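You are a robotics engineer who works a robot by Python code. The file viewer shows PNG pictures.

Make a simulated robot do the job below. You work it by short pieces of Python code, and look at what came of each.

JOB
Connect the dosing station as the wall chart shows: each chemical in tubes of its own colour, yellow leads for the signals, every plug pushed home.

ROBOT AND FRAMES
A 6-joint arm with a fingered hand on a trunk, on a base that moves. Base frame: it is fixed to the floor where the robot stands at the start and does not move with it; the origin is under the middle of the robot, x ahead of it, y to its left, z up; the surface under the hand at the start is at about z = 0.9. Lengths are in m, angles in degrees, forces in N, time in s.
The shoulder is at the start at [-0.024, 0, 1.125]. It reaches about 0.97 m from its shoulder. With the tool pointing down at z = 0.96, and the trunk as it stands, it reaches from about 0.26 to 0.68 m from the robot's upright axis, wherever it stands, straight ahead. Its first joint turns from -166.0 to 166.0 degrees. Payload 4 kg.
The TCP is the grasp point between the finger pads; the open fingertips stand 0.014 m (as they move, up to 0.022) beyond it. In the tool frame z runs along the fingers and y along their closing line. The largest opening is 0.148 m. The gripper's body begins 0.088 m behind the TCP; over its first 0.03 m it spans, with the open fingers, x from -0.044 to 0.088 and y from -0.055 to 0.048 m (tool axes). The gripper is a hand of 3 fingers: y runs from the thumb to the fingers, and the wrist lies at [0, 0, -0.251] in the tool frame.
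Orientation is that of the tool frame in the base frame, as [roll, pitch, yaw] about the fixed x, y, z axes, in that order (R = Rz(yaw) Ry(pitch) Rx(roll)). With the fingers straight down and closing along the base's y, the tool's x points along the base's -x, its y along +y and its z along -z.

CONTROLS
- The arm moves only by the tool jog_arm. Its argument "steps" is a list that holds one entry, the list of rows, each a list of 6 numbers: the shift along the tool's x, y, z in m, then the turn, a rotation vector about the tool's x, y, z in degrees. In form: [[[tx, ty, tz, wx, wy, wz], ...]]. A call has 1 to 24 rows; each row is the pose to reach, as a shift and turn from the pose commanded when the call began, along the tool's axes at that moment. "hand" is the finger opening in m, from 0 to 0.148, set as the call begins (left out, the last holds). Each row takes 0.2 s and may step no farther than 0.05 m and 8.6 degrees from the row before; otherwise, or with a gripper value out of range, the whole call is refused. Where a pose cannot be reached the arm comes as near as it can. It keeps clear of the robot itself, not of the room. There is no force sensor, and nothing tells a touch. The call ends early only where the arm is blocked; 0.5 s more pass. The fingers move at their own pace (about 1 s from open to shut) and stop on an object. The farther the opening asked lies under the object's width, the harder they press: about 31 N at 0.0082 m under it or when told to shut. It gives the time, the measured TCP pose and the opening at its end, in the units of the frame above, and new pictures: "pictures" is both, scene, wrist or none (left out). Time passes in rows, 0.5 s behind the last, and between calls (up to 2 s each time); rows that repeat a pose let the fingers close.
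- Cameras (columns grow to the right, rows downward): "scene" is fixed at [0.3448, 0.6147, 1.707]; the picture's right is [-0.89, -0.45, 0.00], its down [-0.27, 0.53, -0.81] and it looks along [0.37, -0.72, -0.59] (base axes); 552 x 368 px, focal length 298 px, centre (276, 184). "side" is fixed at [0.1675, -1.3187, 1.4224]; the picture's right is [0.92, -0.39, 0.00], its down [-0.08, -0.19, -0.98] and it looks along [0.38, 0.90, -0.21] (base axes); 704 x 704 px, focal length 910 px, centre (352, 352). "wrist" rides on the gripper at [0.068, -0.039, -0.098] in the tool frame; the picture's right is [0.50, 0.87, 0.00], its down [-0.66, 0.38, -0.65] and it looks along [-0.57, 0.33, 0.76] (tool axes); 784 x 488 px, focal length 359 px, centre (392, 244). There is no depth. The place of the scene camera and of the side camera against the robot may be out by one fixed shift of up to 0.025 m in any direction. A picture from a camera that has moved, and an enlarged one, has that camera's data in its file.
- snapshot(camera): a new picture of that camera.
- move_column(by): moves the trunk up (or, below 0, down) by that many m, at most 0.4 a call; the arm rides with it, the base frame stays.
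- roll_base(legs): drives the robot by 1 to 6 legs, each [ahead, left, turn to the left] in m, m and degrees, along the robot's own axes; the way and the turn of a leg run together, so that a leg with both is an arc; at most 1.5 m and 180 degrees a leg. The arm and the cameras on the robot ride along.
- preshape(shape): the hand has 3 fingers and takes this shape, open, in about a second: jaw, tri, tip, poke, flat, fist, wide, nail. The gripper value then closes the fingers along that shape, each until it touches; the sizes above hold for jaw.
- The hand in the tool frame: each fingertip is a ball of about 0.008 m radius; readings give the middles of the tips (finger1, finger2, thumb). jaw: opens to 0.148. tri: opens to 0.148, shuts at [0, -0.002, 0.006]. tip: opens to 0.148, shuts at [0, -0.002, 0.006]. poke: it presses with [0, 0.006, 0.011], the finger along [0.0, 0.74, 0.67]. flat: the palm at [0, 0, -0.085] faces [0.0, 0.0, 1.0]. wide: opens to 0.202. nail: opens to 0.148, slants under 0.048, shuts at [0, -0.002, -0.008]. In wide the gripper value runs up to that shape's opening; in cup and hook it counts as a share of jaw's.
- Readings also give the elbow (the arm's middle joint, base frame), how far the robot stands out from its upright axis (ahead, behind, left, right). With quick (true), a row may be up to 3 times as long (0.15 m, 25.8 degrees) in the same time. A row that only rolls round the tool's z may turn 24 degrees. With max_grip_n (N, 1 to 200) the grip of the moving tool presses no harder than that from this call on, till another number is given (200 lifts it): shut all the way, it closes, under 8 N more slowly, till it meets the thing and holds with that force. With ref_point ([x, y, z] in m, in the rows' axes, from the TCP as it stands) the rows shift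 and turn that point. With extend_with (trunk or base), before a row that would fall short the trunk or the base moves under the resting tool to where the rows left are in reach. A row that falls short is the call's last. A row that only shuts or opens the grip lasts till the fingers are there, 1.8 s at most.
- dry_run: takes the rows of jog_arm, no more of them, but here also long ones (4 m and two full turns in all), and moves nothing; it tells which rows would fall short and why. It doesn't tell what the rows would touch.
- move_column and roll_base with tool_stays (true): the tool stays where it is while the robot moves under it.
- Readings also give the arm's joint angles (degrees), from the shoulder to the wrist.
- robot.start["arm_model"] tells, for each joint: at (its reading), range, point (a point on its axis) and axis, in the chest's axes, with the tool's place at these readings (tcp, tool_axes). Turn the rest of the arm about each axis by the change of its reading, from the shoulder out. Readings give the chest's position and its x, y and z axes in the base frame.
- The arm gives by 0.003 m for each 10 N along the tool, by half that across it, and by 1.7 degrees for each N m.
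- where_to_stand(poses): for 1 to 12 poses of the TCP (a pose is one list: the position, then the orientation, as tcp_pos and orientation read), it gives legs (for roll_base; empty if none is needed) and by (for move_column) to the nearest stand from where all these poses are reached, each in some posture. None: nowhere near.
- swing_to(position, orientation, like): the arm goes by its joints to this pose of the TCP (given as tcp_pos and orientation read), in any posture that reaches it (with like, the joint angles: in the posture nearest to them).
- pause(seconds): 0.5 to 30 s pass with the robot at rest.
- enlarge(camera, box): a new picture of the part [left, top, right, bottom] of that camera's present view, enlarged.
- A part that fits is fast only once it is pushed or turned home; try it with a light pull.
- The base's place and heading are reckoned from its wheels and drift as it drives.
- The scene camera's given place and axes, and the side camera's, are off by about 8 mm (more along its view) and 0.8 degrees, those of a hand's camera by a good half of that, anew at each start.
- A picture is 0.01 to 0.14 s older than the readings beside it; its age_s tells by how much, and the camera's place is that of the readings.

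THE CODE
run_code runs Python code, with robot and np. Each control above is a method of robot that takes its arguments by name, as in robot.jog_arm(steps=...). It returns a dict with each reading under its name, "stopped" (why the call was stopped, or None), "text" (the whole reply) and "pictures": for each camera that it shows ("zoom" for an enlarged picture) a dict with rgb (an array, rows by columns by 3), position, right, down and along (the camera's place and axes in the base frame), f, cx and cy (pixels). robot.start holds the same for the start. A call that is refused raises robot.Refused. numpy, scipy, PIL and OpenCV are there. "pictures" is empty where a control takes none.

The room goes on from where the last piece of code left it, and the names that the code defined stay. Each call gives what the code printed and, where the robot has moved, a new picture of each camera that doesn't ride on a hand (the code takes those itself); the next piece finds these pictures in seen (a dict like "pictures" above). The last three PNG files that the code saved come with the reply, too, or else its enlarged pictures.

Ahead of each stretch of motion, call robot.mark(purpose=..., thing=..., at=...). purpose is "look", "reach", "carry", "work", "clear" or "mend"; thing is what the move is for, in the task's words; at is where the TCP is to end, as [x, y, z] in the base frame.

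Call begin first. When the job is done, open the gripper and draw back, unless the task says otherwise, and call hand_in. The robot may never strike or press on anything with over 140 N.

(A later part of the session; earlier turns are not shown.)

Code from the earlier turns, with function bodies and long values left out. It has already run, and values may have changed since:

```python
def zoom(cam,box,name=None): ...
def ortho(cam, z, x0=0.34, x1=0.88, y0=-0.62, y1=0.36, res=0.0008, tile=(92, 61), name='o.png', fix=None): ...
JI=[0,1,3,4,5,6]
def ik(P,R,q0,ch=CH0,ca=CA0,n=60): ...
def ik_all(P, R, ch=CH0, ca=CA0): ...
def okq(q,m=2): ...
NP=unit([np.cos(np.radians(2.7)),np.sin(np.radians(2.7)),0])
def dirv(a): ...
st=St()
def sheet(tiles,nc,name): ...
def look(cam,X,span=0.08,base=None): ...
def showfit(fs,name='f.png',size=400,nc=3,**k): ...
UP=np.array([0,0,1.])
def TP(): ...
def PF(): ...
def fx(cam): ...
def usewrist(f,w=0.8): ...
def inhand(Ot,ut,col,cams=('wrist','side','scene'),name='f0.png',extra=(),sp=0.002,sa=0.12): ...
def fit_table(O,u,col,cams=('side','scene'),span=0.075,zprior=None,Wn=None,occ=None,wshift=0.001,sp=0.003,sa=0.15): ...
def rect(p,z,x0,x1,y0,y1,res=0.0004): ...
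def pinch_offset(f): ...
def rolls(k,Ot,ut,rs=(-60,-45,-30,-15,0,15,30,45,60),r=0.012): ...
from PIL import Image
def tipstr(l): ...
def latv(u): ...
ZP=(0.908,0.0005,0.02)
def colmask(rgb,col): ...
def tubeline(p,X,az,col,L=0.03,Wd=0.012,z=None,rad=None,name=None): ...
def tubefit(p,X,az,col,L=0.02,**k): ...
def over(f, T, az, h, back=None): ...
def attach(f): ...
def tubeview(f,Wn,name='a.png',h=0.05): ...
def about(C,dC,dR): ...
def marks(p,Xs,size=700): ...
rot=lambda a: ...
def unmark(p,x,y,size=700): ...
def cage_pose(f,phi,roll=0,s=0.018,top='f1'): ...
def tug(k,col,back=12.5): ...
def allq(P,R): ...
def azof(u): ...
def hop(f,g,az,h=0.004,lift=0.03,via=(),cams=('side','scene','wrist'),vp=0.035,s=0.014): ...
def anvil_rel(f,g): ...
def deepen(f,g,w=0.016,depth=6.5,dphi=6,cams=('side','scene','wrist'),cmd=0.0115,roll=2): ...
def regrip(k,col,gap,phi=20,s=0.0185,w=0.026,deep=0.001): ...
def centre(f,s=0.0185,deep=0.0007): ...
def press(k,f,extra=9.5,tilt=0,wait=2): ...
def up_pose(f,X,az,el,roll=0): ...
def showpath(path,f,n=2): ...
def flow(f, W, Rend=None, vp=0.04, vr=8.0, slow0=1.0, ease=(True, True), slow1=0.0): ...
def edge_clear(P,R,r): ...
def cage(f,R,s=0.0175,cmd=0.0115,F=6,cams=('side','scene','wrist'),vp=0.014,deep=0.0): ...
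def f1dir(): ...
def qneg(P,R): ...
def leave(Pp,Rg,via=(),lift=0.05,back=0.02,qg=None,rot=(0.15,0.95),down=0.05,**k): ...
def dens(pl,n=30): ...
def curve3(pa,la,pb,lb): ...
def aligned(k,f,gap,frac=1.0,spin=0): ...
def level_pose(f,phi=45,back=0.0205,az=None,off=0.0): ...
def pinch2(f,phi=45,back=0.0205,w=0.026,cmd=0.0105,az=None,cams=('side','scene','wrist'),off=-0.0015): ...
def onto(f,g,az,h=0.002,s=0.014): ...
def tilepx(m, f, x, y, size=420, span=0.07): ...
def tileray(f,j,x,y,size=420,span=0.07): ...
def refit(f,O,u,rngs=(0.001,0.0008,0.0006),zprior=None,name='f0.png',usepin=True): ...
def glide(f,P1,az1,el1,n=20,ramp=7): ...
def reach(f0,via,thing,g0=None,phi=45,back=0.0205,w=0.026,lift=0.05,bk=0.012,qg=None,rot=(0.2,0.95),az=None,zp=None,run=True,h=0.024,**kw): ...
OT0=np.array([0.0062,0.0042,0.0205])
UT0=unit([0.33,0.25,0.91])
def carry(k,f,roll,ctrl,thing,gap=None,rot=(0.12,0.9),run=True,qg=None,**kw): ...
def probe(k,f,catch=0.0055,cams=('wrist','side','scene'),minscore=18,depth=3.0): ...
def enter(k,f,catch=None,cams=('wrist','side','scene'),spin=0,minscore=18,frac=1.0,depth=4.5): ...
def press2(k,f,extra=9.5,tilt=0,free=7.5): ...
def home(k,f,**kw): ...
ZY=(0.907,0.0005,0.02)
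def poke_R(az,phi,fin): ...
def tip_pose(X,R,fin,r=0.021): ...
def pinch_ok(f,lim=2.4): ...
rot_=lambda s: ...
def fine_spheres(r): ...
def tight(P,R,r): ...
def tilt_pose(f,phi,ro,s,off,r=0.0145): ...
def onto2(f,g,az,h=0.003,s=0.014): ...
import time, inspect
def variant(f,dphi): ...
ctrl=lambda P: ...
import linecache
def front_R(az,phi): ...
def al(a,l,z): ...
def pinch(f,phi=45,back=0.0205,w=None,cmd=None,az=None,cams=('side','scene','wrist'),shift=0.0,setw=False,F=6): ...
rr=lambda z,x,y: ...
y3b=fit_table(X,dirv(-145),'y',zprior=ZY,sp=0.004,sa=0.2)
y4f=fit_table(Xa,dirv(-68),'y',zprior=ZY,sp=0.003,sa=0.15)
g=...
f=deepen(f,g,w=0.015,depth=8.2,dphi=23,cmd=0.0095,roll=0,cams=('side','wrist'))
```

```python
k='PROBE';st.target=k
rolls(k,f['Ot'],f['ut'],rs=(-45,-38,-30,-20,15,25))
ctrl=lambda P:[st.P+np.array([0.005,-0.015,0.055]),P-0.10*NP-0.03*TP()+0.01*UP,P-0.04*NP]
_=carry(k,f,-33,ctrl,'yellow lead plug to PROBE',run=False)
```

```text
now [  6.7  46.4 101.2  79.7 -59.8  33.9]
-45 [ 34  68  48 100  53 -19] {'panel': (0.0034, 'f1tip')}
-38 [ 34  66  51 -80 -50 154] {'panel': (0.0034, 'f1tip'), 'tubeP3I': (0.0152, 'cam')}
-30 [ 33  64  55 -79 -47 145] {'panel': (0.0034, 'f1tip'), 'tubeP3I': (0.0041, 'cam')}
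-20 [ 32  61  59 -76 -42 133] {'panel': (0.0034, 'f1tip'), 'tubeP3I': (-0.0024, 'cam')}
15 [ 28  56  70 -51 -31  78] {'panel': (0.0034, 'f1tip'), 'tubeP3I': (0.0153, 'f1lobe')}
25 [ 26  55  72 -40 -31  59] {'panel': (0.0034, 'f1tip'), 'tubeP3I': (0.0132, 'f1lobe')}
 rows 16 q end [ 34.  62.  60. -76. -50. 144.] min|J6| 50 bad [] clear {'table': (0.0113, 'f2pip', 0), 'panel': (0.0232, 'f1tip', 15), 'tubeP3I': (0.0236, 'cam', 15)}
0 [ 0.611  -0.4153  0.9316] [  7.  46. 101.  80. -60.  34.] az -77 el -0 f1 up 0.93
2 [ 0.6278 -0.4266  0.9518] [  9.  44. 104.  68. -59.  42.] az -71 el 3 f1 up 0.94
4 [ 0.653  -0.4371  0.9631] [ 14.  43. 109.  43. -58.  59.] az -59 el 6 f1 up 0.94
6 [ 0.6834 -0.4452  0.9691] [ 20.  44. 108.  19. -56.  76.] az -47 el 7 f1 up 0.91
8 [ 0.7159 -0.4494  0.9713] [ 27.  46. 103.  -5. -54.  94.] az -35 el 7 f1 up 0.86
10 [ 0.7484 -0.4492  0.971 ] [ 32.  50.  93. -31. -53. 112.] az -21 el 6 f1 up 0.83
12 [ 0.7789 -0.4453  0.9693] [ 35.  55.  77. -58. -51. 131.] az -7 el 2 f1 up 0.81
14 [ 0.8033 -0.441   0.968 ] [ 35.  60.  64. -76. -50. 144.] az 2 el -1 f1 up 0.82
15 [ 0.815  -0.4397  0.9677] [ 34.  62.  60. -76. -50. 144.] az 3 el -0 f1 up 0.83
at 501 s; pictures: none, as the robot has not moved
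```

```python
f=carry(k,f,-38,ctrl,'yellow lead plug to PROBE')
Image.open('f0.png').save('a.png')
if f['score']>25 and pinch_offset(f)[0]<-3:
    robot.mark(purpose='work',thing='yellow lead plug into PROBE',at=list(map(float,aligned(k,f,0.0)[0])))
    f=enter(k,f,depth=3.5);print(f['in'])
```

```text
rows 16 q end [ 35.  63.  58. -77. -52. 149.] min|J6| 52 bad [] clear {'table': (0.0115, 'f2pip', 0), 'panel': (0.0232, 'f1tip', 15), 'tubeP3I': (0.0287, 'cam', 15)}
 t 505.0 tcp [ 0.8153 -0.4399  0.9665] err mm [ 0.3 -0.1 -1.1] deg 0.47 w 0.0111 q [ 34.8  63.3  57.6 -78.  -51.6 150. ]
f1 r 11.2 t -0.2 z  4.4 | f2 r 12.8 t -0.9 z  6.0 | th r 12.9 t  0.0 z  5.5
 sock PROBE off mm [-0.33  1.9 ]
 fit [ 0.8407 -0.4351  0.963 ] [ 0.9937  0.0963 -0.0577] az 5.5 el -3.3 [('wrist', 16, 0.04), ('side', 20, 0.12), ('scene', 25, 0.21)] shift mm [ 0.08 -0.03 -0.07  0.03 -0.23  0.18]
 front face rel mm [-17.53   1.71  -2.33] pin tip [-8.06  2.15 -2.87] yaw 2.7 pitch -3.3 phi 18.1 tips [[-18.3, -6.8, 10.0], [-21.6, -8.2, -10.2], [-23.0, 11.4, 1.2]] score 52
(np.float64(-4.597843596712556), np.float64(-22.329782067498478))
 t 505.7 tcp [ 0.8197 -0.4398  0.9676] err mm [-0.2  0.4  0.3] deg 0.2 w 0.0111 q [ 34.1  63.3  60.1 -70.1 -51.6 143.3]
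 sock PROBE off mm [-0.55  0.76]
 fit [ 0.8447 -0.4367  0.9649] [ 0.9976  0.0684 -0.0069] az 3.9 el -0.4 [('wrist', 16, 0.04), ('side', 19, 0.05), ('scene', 28, 0.22)] shift mm [ 0.05 -0.05 -0.03  0.05 -0.01  0.14]
 front face rel mm [-13.63  -0.04  -0.46] pin tip [-4.13  0.13 -0.52] yaw 1.0 pitch -0.4 phi 17.1 tips [[-17.7, -6.1, 10.7], [-20.9, -7.4, -9.6], [-22.1, 12.2, 1.8]] score 55
f1 r 11.2 t -0.2 z  4.4 | f2 r 12.8 t -0.9 z  6.0 | th r 12.9 t  0.0 z  5.5 (np.float64(-4.577449826807795), np.float64(-21.466498208998903))
 t 507.0 tcp [ 0.8266 -0.441   0.9678] err mm [-0.7 -1.4 -0.3] deg 0.03 w 0.0112 q [ 33.8  64.4  57.5 -71.  -50.9 145.1]
 fit [ 0.851  -0.4369  0.9655] [0.995  0.0992 0.0069] az 5.7 el 0.4 [('wrist', 19, 0.06), ('side', 17, 0.06), ('scene', 27, 0.15)] shift mm [ 0.38 -1.   -0.02  0.06  0.   -0.07]
 front face rel mm [-7.4  -0.52  0.17] pin tip [ 2.09 -0.06  0.24] yaw 2.8 pitch 0.4 phi 16.8 tips [[-17.2, -6.6, 10.5], [-20.6, -7.8, -9.7], [-21.1, 11.8, 1.7]] score 50
f1 r 11.2 t -0.2 z  4.4 | f2 r 12.8 t -0.9 z  6.0 | th r 12.9 t  0.0 z  5.5 (np.float64(-4.429881627926333), np.float64(-20.859581948562422))
True
at 507 s; pictures: scene, side, a.png, f0.png, f1.png
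```

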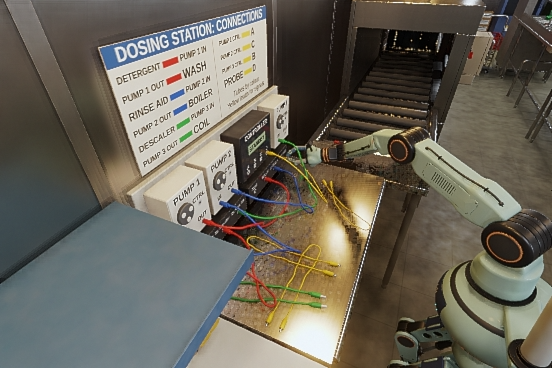

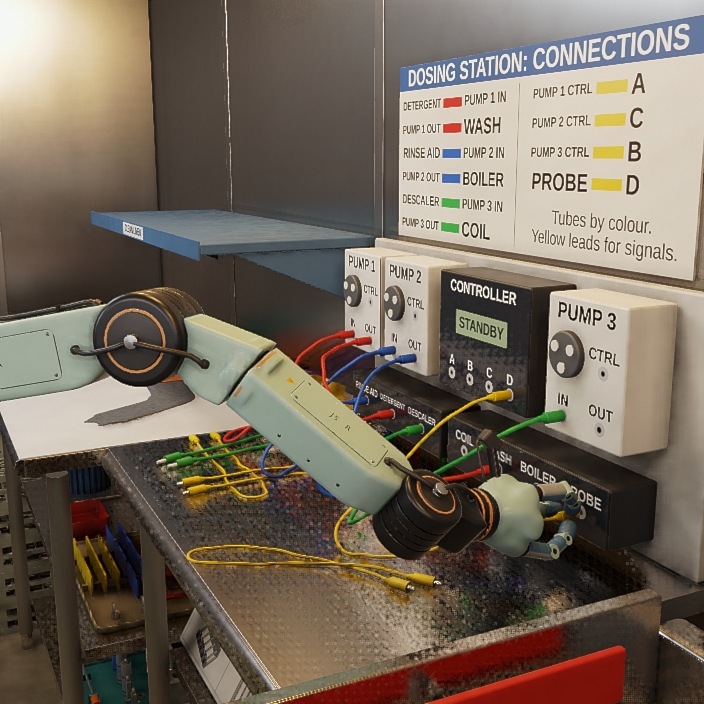

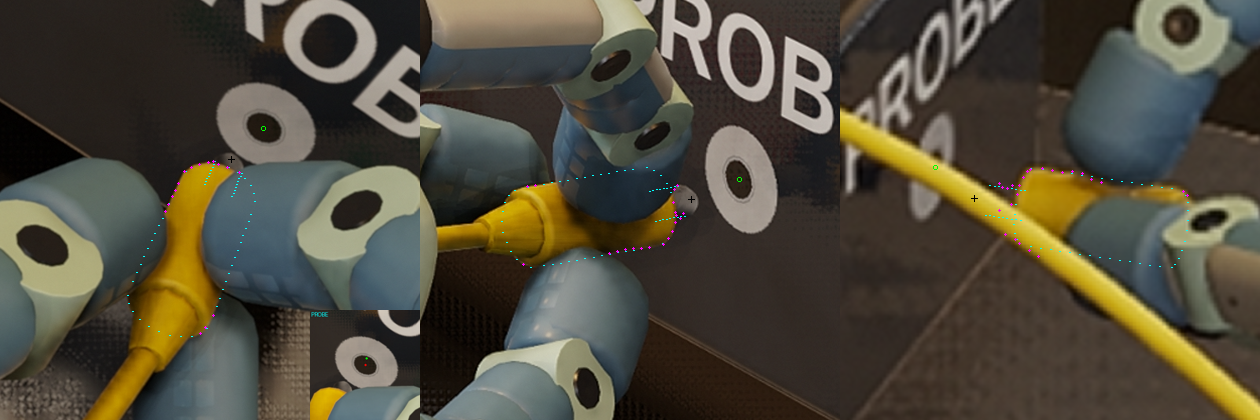

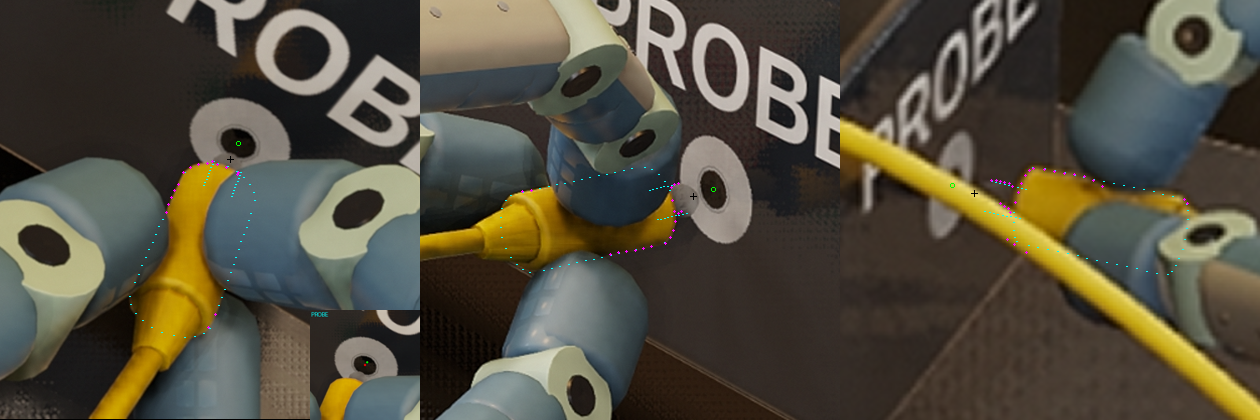

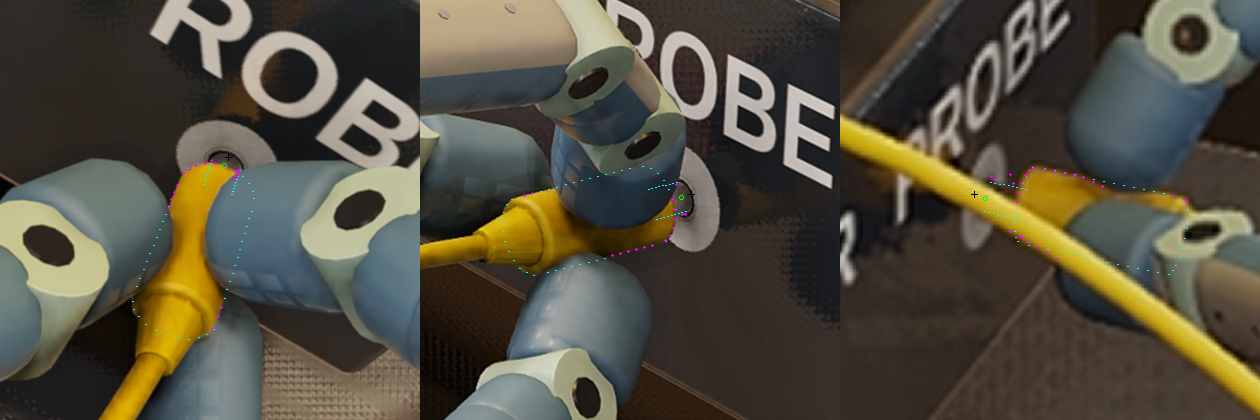

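```python
f=home(k,f,tilt=1.5)
_=ortho('scene',0.904,0.36,0.88,-0.56,0.34,0.0007,name='a.png',fix=fx('scene'))
```

```text
t 508.7 tcp [ 0.8366 -0.4416  0.9689] err mm [-6.9 -1.9  1.3] deg 0.11 w 0.0131 q [ 33.1  66.   54.7 -69.6 -49.7 145.1]
f1 r  7.8 t -1.1 z  3.6 | f2 r 11.7 t -0.1 z  3.7 | th r 11.5 t  0.2 z  4.9
 fit [ 0.858  -0.4367  0.9658] [ 0.9945  0.1049 -0.0063] az 6.0 el -0.4 [('wrist', 8, 0.02), ('side', 10, 0.04), ('scene', 19, 0.2)] shift mm [-0.2  -1.05  0.    0.04  0.25 -0.13]
 front face rel mm [-0.37 -0.72  0.4 ] pin tip [ 9.12 -0.2   0.34] yaw 3.1 pitch -0.4 phi 14.6 tips [[-16.4, -5.2, 9.2], [-19.8, -7.9, -7.9], [-18.4, 9.4, 2.7]] score 40
 t 509.8 tcp [ 0.8326 -0.4385  0.9679] err mm [ 7.5  3.6 -1. ] deg 0.08 w 0.0105 q [ 33.2  64.9  57.3 -68.3 -50.4 143.2]
f1 r  9.6 t -1.0 z  5.0 | f2 r 13.0 t -0.9 z  5.3 | th r 12.5 t -0.3 z  6.6
 fit [ 0.8582 -0.4361  0.9654] [0.9982 0.0562 0.0222] az 3.2 el 1.3 [('wrist', 13, 0.05), ('side', 15, 0.07), ('scene', 20, 0.06)] shift mm [ 1.01 -0.82 -0.05  0.05 -0.13  0.01]
 front face rel mm [-0.14 -0.12  0.05] pin tip [ 9.36 -0.06  0.26] yaw 0.3 pitch 1.3 phi 17.4 tips [[-18.0, -4.1, 10.2], [-22.1, -7.2, -9.0], [-21.4, 12.4, 1.8]] score 49
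DONE PROBE 12
at 510 s; pictures: scene, side, f0.png, a.png
```

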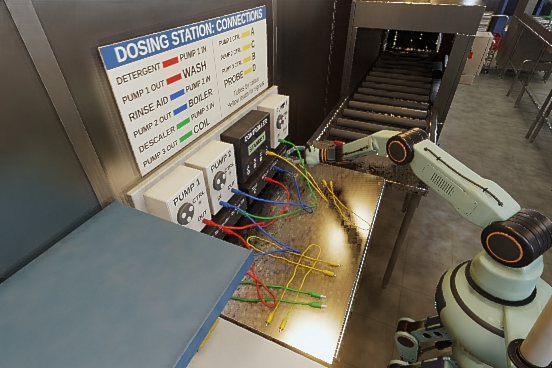

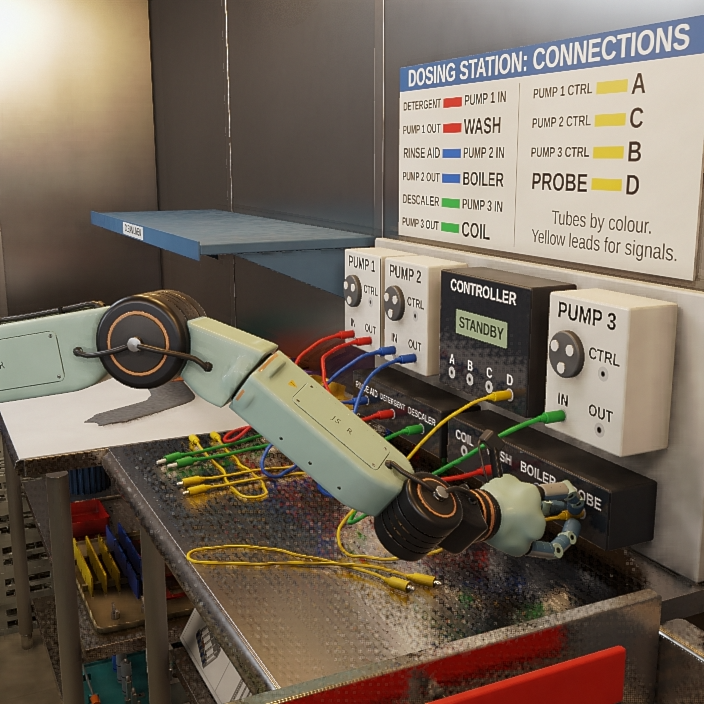

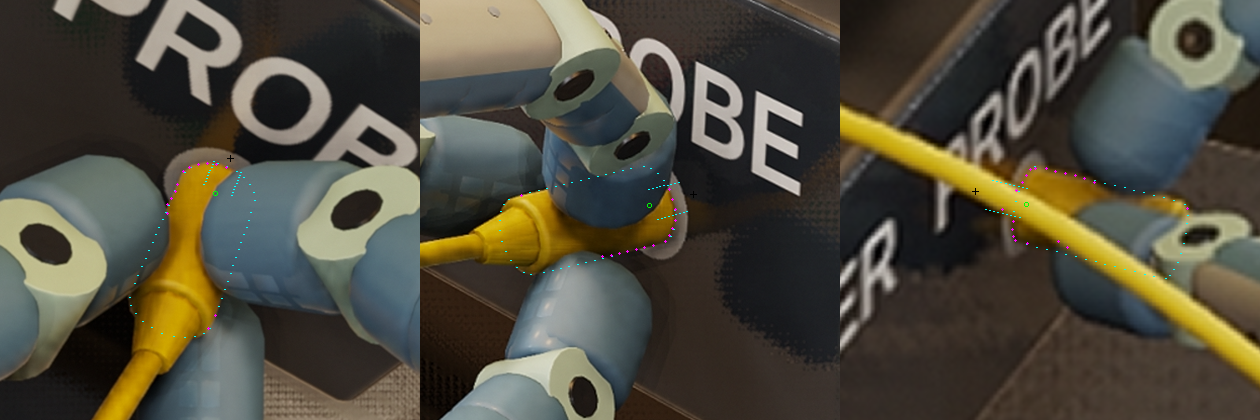

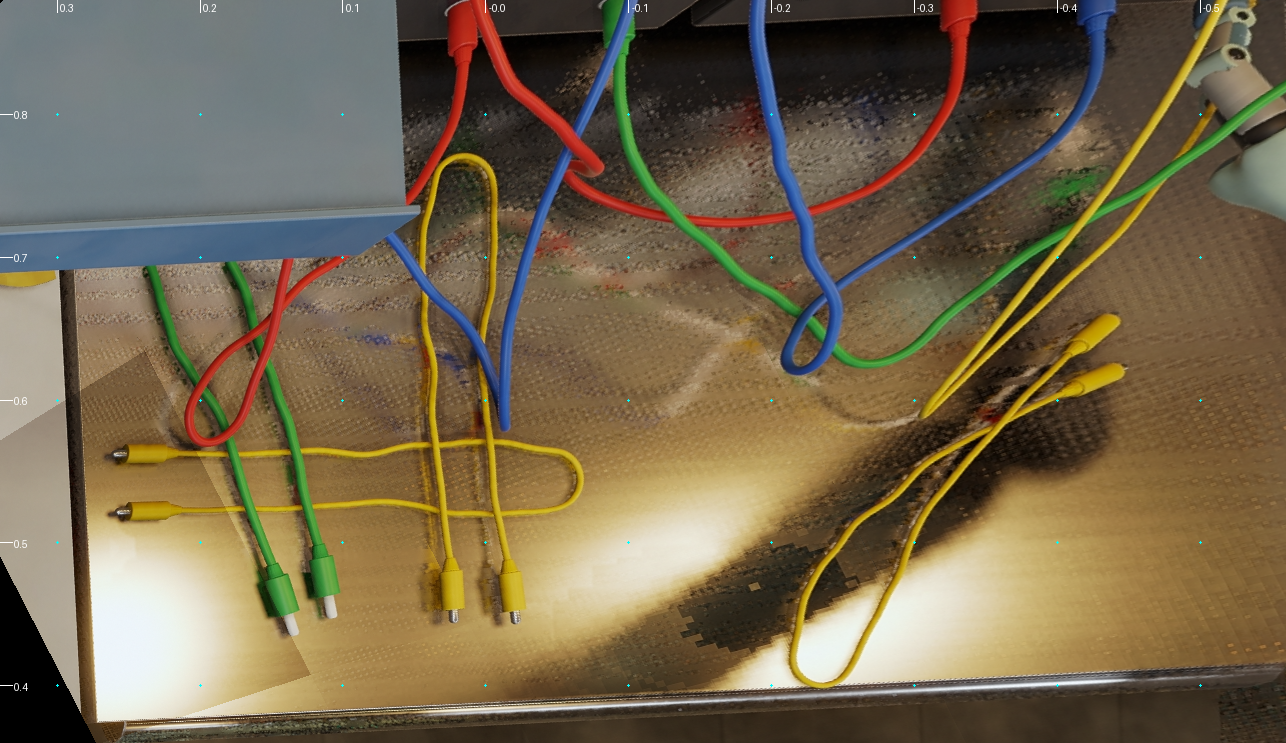

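```python
gla=fit_table(np.array([0.450,0.139,0.908]),dirv(-163),'g',zprior=ZP,sp=0.003,sa=0.1)
glb=fit_table(np.array([0.465,0.111,0.908]),dirv(-172),'g',zprior=ZP,sp=0.003,sa=0.1)
yc=fit_table(np.array([0.453,0.025,0.907]),dirv(180),'y',zprior=ZY,sp=0.002,sa=0.08)
yd=fit_table(np.array([0.4523,-0.018,0.907]),dirv(180),'y',zprior=ZY,sp=0.002,sa=0.08)
showfit([gla,glb,yc,yd],'f0.png',300,4)
for y_ in (gla,glb,yc,yd): print(allq(*level_pose(y_)),allq(*level_pose(y_,26,off=0.007)))
z=zoom('side',[150,380,330,510],'b.png')
rolls('COIL',OT0,UT0,rs=(-30,-15,0,15,30))
```

```text
fit [0.4504 0.1412 0.9079] [-0.9438 -0.3285 -0.0375] az -160.8 el -2.1 [('side', 41, 0.05), ('scene', 60, 0.09)] shift mm [-0.01  0.   -0.02 -0.03]
  score 71
 fit [0.463  0.1131 0.9079] [-0.9739 -0.2242 -0.0366] az -167.0 el -2.1 [('side', 55, 0.07), ('scene', 51, 0.08)] shift mm [-0.04  0.01 -0.1  -0.06]
  score 75
 fit [0.4533 0.0253 0.9067] [-0.996  -0.0818 -0.0372] az -175.3 el -2.1 [('side', 49, 0.04), ('scene', 55, 0.1)] shift mm [ 0.09 -0.05  0.23  0.11]
  score 66
 fit [ 0.4524 -0.0175  0.9067] [-0.9882 -0.1485 -0.0381] az -171.5 el -2.2 [('side', 38, 0.05), ('scene', 57, 0.08)] shift mm [ 0.01 -0.03  0.05 -0.02]
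  score 62
[[-30, 61, 52, 5, 104, -109]] []
[[-25, 59, 55, 6, 103, -108]] []
[[-16, 51, 72, 6, 94, -110]] []
[[-13, 50, 75, 2, 93, -115]] []
now [ 33.2  64.9  57.3 -68.3 -50.4 143.2]
-30 [ 10  47  89 -42 -39 111] {'panel': (0.0019, 'f1tip')}
-15 [  8  45  91 -31 -33  90] {'panel': (0.0019, 'f1tip')}
0 [  5  44  92 -15 -30  63] {'panel': (0.0019, 'f1tip')}
15 [  2  44  93   3 -31  35] {'panel': (0.0019, 'f1tip')}
30 [  0  45  93  17 -36  10] {'panel': (0.0019, 'f1tip')}
at 510 s; pictures: f0.png, b.png
```

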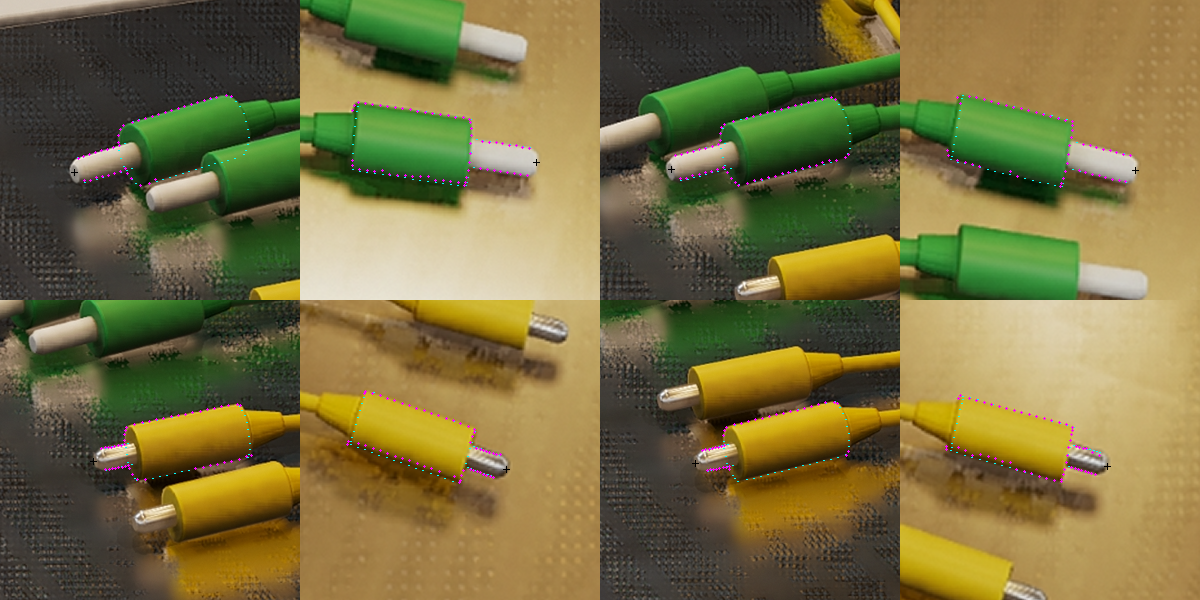

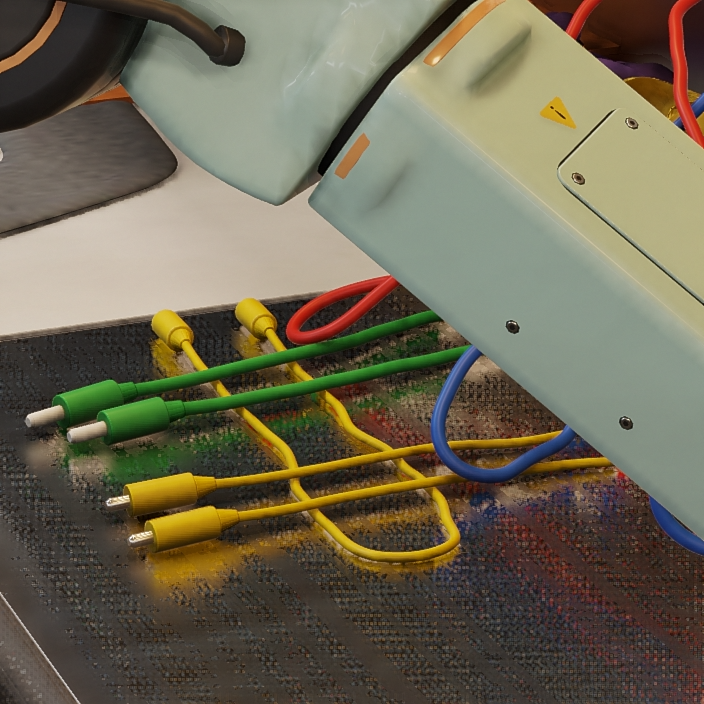

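```python
print(st.ch,np.round(st.ca,3))
def j6(y_,phi,dz=0.0,dx=0.0,az=None):
    P,R=level_pose(y_,phi,off=0.007,az=az);q,e=ik(P,R,np.array([-10,50,0,75,5,95,-110.]),st.ch+np.array([dx,0,dz]),st.ca,80);return np.round(q[JI]).astype(int).tolist(),round(e,4)
for dz in (0,0.05,0.1,0.15,-0.1): print(dz,j6(yc,22,dz),j6(yd,22,dz))
for ph in (26,28,30): print(ph,j6(yc,ph),j6(yd,ph))
y1a=fit_table(np.array([0.522,0.256,0.907]),dirv(92),'y',zprior=ZY,sp=0.003,sa=0.1)
y1b=fit_table(np.array([0.562,0.256,0.907]),dirv(90),'y',zprior=ZY,sp=0.003,sa=0.1)
showfit([y1a,y1b],'f0.png',300,4)
for y_ in (y1a,y1b): print(allq(*level_pose(y_)),allq(*level_pose(y_,22,off=0.007)))
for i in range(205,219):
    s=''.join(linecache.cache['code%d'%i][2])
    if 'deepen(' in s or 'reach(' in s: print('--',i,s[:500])
```

```text
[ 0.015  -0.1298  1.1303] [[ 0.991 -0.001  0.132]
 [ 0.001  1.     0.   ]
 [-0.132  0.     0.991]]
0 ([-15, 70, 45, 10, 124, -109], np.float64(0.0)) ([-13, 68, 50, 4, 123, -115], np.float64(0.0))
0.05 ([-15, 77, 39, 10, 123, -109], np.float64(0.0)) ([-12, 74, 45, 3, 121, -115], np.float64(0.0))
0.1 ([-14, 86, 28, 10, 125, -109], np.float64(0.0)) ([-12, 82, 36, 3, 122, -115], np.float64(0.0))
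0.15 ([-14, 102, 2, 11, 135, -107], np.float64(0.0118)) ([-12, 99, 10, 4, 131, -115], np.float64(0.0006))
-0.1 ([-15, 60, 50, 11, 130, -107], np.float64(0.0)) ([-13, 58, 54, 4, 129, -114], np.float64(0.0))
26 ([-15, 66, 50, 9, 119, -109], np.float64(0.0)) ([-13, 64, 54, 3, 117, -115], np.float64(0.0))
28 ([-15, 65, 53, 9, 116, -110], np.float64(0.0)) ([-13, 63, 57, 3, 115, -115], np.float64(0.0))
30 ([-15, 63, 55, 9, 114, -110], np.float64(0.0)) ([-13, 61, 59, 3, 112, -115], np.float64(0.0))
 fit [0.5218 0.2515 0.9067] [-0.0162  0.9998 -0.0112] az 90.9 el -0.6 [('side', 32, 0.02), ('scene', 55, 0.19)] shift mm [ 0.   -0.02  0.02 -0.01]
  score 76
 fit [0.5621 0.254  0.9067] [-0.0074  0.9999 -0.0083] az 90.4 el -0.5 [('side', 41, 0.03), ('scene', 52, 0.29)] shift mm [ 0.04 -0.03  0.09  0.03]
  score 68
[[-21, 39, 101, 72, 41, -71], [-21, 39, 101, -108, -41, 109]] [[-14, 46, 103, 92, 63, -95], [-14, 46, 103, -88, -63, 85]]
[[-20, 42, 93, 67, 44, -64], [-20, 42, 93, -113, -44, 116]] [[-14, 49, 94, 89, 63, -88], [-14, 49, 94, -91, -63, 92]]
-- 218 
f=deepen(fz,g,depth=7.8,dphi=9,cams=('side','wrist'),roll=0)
at 510 s; pictures: f0.png
```

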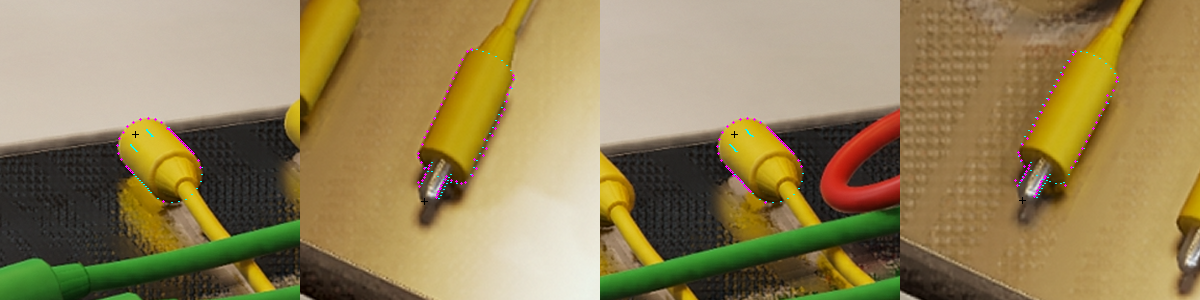

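```python
st.target='PROBE'
Pg,Rg=level_pose(glb,45,0.0205,-171);qg=[q for q in ik_all(Pg+0.024*UP,Rg,st.ch,st.ca) if okq(q,3) and q[5]>0][0]
via=[np.array([0.60,-0.50,1.08]),np.array([0.56,-0.30,1.25]),np.array([0.50,0.0,1.15]),np.array([0.48,0.11,1.04])]
reach(glb,via,'green tube plug for COIL',y1a,lift=0.035,bk=0.02,qg=qg,rot=(0.15,0.96),az=-171,run=False)
```

```text
rows 39 q end [ -24.   57.   56.    9.  103. -105.] min|J6| 2 bad [] clear {'table': (0.0195, 'thtip', 38), 'panel': (0.0085, 'f1tip', 0), 'tubeP3I': (0.0212, 'cam', 0)}
[ 0.8287 -0.4422  0.9737] [ 34.  64.  59. -68. -50. 143.] [ 0.95  0.22 -0.23] [ 0.59 -0.5   1.03]
[ 0.7905 -0.4541  1.0053] [ 36.  55.  71. -68. -50. 143.] [ 0.95  0.18 -0.26] [ 0.55 -0.5   1.07]
[ 0.7615 -0.4507  1.0244] [ 34.  44.  85. -61. -40. 125.] [ 0.93  0.02 -0.37] [ 0.53 -0.46  1.12]
[ 0.728  -0.4378  1.0463] [ 32.  34.  95. -55. -29. 107.] [ 0.88 -0.11 -0.46] [ 0.51 -0.41  1.16]
[ 0.6917 -0.413   1.0696] [ 29.  25. 104. -49. -19.  89.] [ 0.82 -0.2  -0.54] [ 0.49 -0.36  1.2 ]
[ 0.6546 -0.3746  1.0922] [ 24.  16. 110. -46.  -8.  75.] [ 0.75 -0.25 -0.61] [ 0.47 -0.31  1.25]
[ 0.6199 -0.3245  1.1103] [ 18.   8. 116. -46.   2.  63.] [ 0.69 -0.28 -0.67] [ 0.45 -0.25  1.28]
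[ 0.5905 -0.2688  1.1212] [ 11.   2. 119. -46.  12.  51.] [ 0.63 -0.28 -0.72] [ 0.43 -0.2   1.3 ]
[ 0.5666 -0.2127  1.1248] [  3.  -2. 121. -42.  21.  37.] [ 0.58 -0.27 -0.77] [ 0.42 -0.15  1.32]
[ 0.5474 -0.1589  1.1223] [ -5.  -3. 120. -37.  29.  23.] [ 0.52 -0.24 -0.82] [ 0.42 -0.1   1.33]
[ 0.5317 -0.1084  1.1148] [-12.  -2. 118. -32.  37.   9.] [ 0.44 -0.21 -0.87] [ 0.42 -0.06  1.33]
[ 0.5189 -0.0616  1.1031] [-18.   2. 114. -28.  44.  -5.] [ 0.34 -0.19 -0.92] [ 0.43 -0.01  1.33]
[ 0.5082 -0.0187  1.0878] [-23.   7. 109. -23.  52. -18.] [ 0.22 -0.19 -0.96] [0.45 0.03 1.33]
[0.4994 0.02   1.0693] [-26.  13. 102. -18.  59. -32.] [ 0.09 -0.19 -0.98] [0.48 0.07 1.31]
[0.4924 0.0535 1.0482] [-28.  20.  95. -13.  67. -45.] [-0.06 -0.2  -0.98] [0.51 0.1  1.29]
[0.4871 0.0804 1.0255] [-29.  28.  86.  -8.  76. -60.] [-0.22 -0.2  -0.96] [0.54 0.13 1.27]
[0.4837 0.0996 1.0027] [-28.  36.  77.  -3.  84. -74.] [-0.38 -0.19 -0.91] [0.58 0.15 1.23]
[0.4818 0.1111 0.9811] [-27.  45.  69.   3.  93. -88.] [-0.53 -0.16 -0.83] [0.61 0.15 1.19]
[0.4812 0.116  0.9624] [ -25.   52.   60.    8.  101. -101.] [-0.66 -0.11 -0.75] [0.65 0.14 1.15]
[0.4811 0.1174 0.941 ] [ -24.   57.   56.    9.  103. -105.] [-0.7  -0.11 -0.71] [0.66 0.15 1.12]
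at 510 s; pictures: none, as the robot has not moved
```

```python
f,g=reach(glb,via,'green tube plug for COIL',y1a,w=0.025,lift=0.035,bk=0.02,qg=qg,rot=(0.15,0.96),az=-171,vr=8.45,zp=ZP)
```

```text
rows 38 q end [ -24.   57.   56.    9.  103. -105.] min|J6| 2 bad [] clear {'table': (0.0195, 'thtip', 37), 'panel': (0.0084, 'f1tip', 0), 'tubeP3I': (0.021, 'cam', 0)}
 t 514.1 tcp [ 0.5458 -0.1468  1.12  ] err mm [ 2.3  0.2 -1. ] deg 0.51 w 0.025 q [ -6.9  -2.2 119.6 -37.1  30.7  20.8]
 t 518.3 tcp [0.4773 0.1151 0.942 ] err mm [-3.8 -2.3  1. ] deg 0.22 w 0.025 q [ -24.3   55.8   58.     8.5  102.7 -105.3]
 fit [0.4631 0.1131 0.9079] [-0.9744 -0.2229 -0.0283] az -167.1 el -1.6 [('side', 51, 0.12), ('scene', 42, 0.06), ('wrist', 35, 0.03)] shift mm [-0.03  0.03 -0.2  -0.09  0.45 -0.21]
  score 92
 fit [0.522  0.2515 0.9069] [-0.0095  1.     -0.002 ] az 90.5 el -0.1 [('side', 6, 0.03), ('scene', 55, 0.2)] shift mm [ 0.01 -0.    0.03 -0.  ]
  score 50
at 518 s; pictures: scene, side, f0.png, a.png
```

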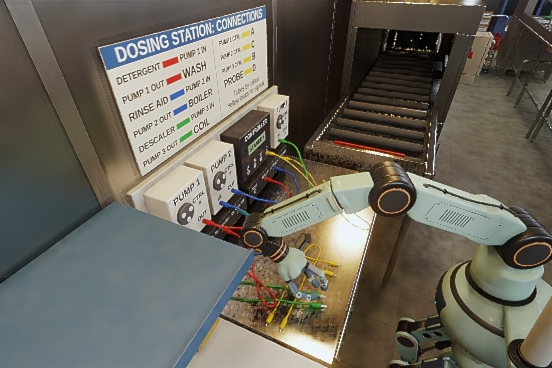

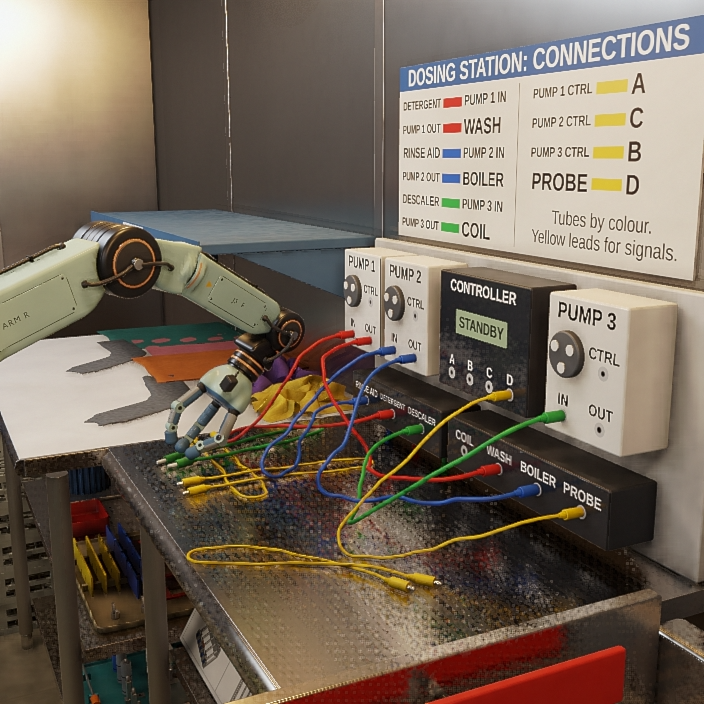

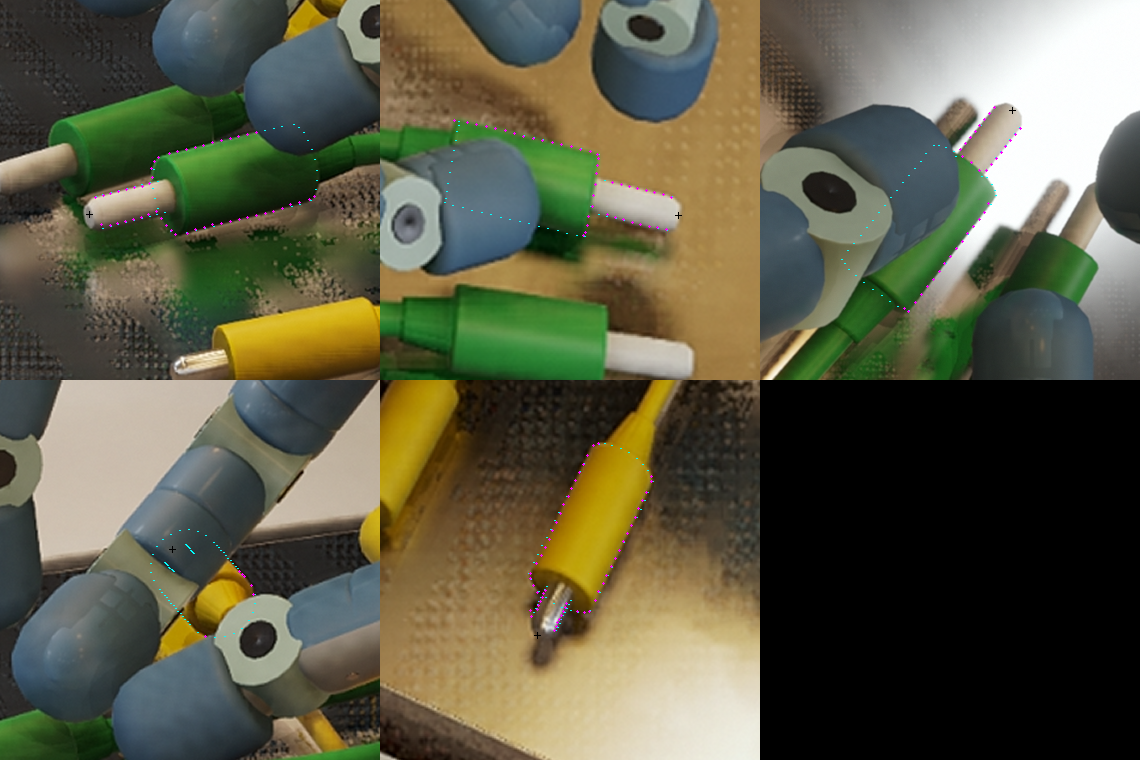

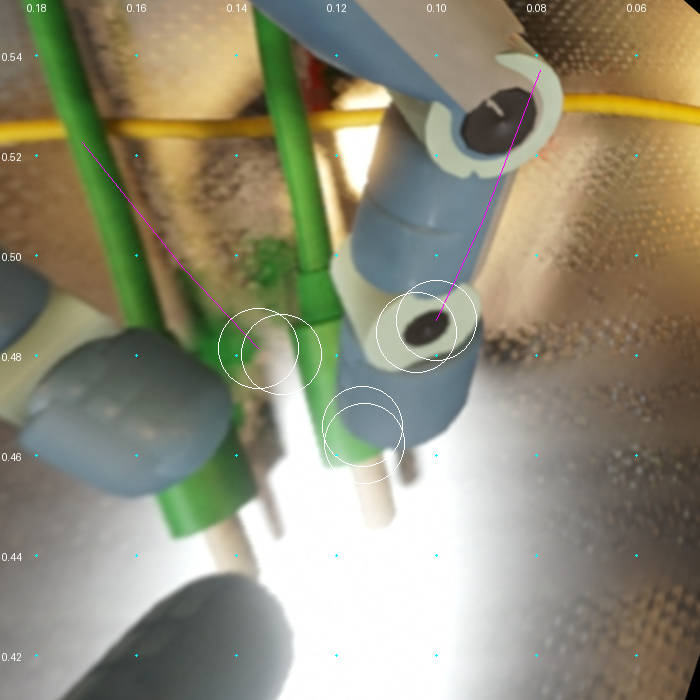

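```python
usewrist(f,0.6);g=y1a
f=pinch(f,w=0.025,az=-171,shift=0.001)
if pinch_ok(f,2.6):
    robot.mark(purpose='carry',thing='green tube plug: rest it on a yellow plug for a deeper grip',at=list(map(float,onto(f,g,azof(g['u']),s=0.015)[0])))
    f=hop(f,g,azof(g['u'])-4,h=0.004,lift=0.05,s=0.015,vp=0.04,via=[np.array([0.48,0.19,0.965])],cams=('scene','wrist'))
```

```text
t 519.4 tcp [0.4814 0.1174 0.9199] err mm [0.1 1.  0.5] deg 0.23 w 0.025 q [ -24.3   58.6   56.1    8.5  101.9 -105.4]
  open [[-1.4, -1.1, 21.4], [-23.0, -17.3, 1.8], [-20.8, 16.0, 0.7]]
 t 520.4 tcp [0.4823 0.117  0.9181] err mm [0.8 0.4 1.1] deg 0.13 w 0.0133 q [ -24.2   58.8   55.9    8.5  101.7 -105.5]
f1 r 10.1 t -0.2 z  4.1 | f2 r 15.0 t -3.6 z  5.4 | th r 13.9 t  0.1 z  4.5 [0.9223 0.9112 0.91  ]
 fit [0.4617 0.1143 0.9079] [-0.9709 -0.238  -0.0279] az -166.2 el -1.6 [('side', 39, 0.07), ('scene', 27, 0.04), ('wrist', 12, 0.01)] shift mm [-0.03  0.03 -0.07 -0.13  0.08  0.06]
  score 73
[[-11.0, 1.7, 14.1], [-21.2, -12.5, 2.7], [-21.4, 14.5, 1.5]] (np.float64(2.232320154944218), np.float64(-21.32889158772694))
at 521 s; pictures: scene, side, f0.png
```

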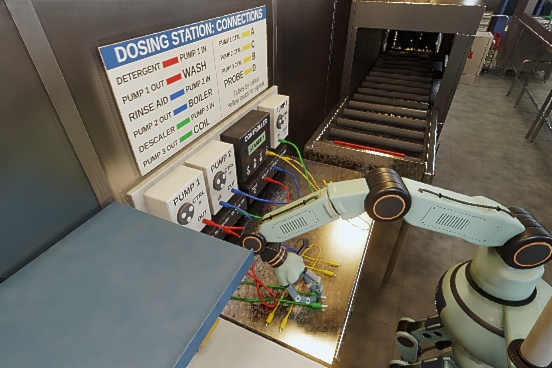

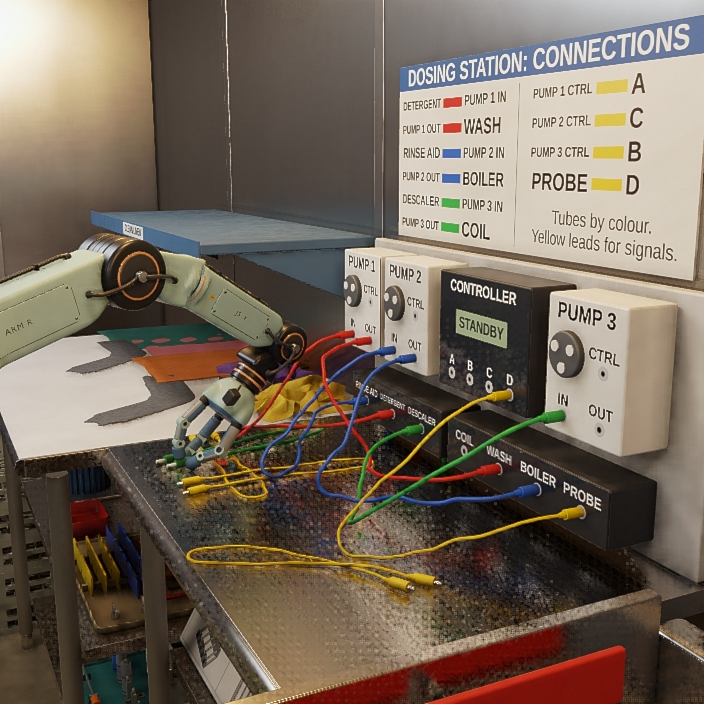

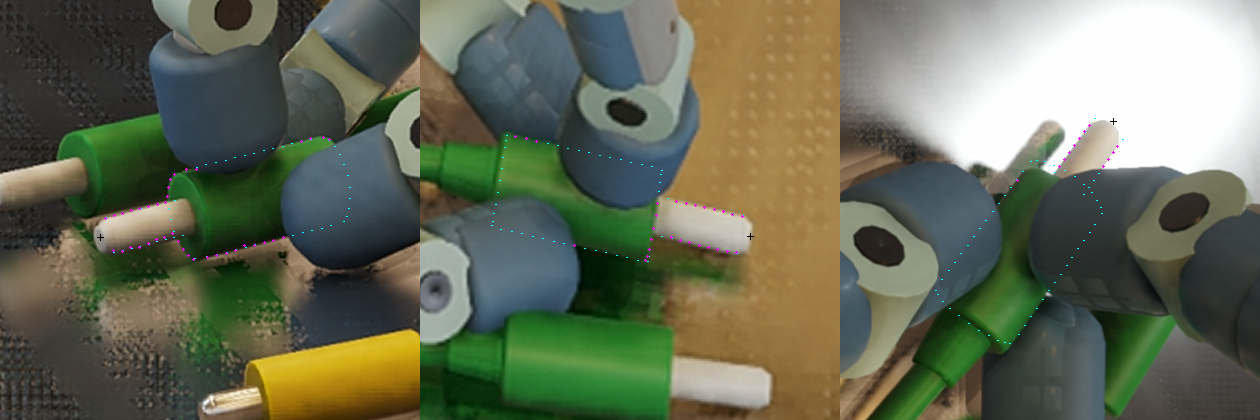

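```python
robot.mark(purpose='carry',thing='green tube plug: rest it on a yellow plug for a deeper grip',at=list(map(float,onto(f,g,azof(g['u']),s=0.015)[0])))
f=hop(f,g,azof(g['u'])-4,h=0.005,lift=0.04,s=0.015,vp=0.04,via=[np.array([0.485,0.19,0.955])],cams=('scene','wrist'))
```

```text
rows 17 q end [-23.  34. 107.  81.  35. -71.] min|J6| 35 bad [] clear {'table': (0.0113, 'thtip', 0)}
 t 525.0 tcp [0.519  0.237  0.9336] err mm [-0.8 -0.3 -1.9] deg 0.49 w 0.0127 q [-23.1  33.8 107.   80.9  35.1 -70.3]
f1 r 10.1 t -0.2 z  4.1 | f2 r 12.0 t -3.8 z  5.3 | th r 10.3 t  0.4 z  4.7 [0.9378 0.9279 0.927 ]
 fit [0.515  0.2574 0.9185] [-0.2442  0.9697  0.0059] az 104.1 el 0.3 [('scene', 34, 0.1), ('wrist', 32, 0.13)] shift mm [-0.17 -0.22 -0.02 -0.03]
 in hand [ 0.0062 -0.0043  0.0246] [0.7611 0.0039 0.6486] phi 49.6 tips [[-11.3, -2.6, 19.4], [-23.7, -11.0, 9.6], [-17.4, 9.6, 8.6]] score 59
(np.float64(9.11757997238335), np.float64(-20.5160712453217)) anvil rel [-14.    2.1  -2.6  13.2]
at 525 s; pictures: scene, side, f1.png
```

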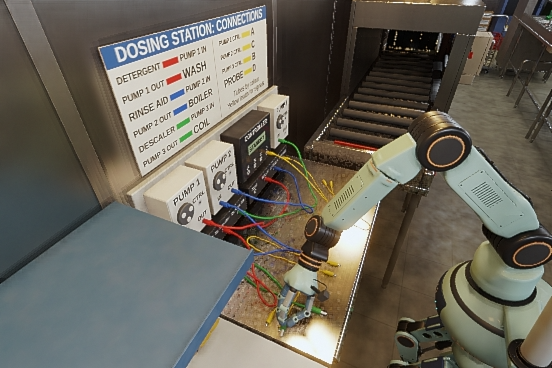

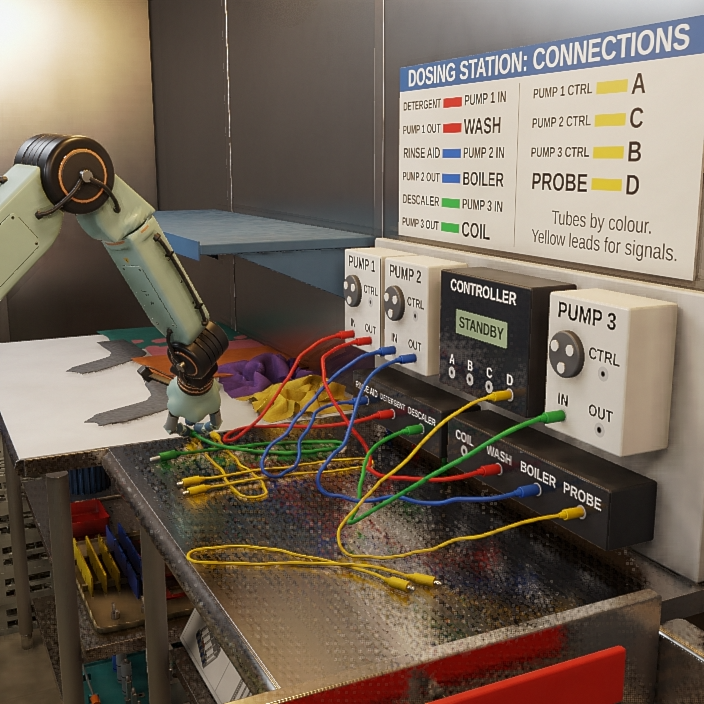

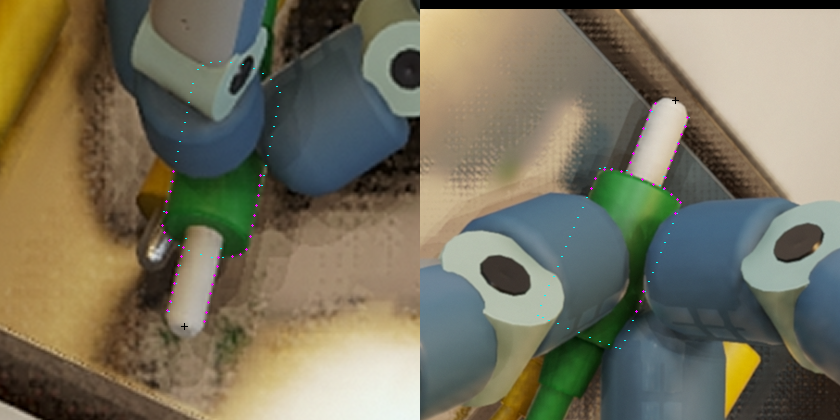

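```python
r=robot.snapshot(camera='wrist');print([k_ for k_ in r if k_!='pictures'])
f=inhand(f['Ot'],f['ut'],'g',cams=('scene','wrist'),name='f1.png');print(pinch_offset(f),anvil_rel(f,g),tipstr(st.r))
Wn=st.Wn;a=rect(Wn,0.907,0.45,0.60,0.16,0.31,0.00025);zc=look('scene',[0.52,0.22,0.91],0.16);sheet([a,marks(zc,[],600)],2,'a.png')
```

```text
['stopped', 'text', 'taken']
 fit [0.515  0.2571 0.9185] [-0.2534  0.9666 -0.0375] az 104.7 el -2.1 [('scene', 36, 0.08), ('wrist', 29, 0.14)] shift mm [-0.31 -0.69 -0.04 -0.11]
 in hand [ 0.0061 -0.0043  0.0244] [ 0.7362 -0.0202  0.6765] phi 47.4 tips [[-11.9, -2.5, 18.9], [-23.9, -10.8, 8.5], [-17.4, 9.7, 7.8]] score 63
(np.float64(8.16384472546479), np.float64(-20.656863584373344)) [-14.3   1.8  -1.7  13.8] f1 r 10.1 t -0.2 z  4.1 | f2 r 12.0 t -3.8 z  5.3 | th r 10.3 t  0.4 z  4.7
at 526 s; pictures: f1.png, a.png
```

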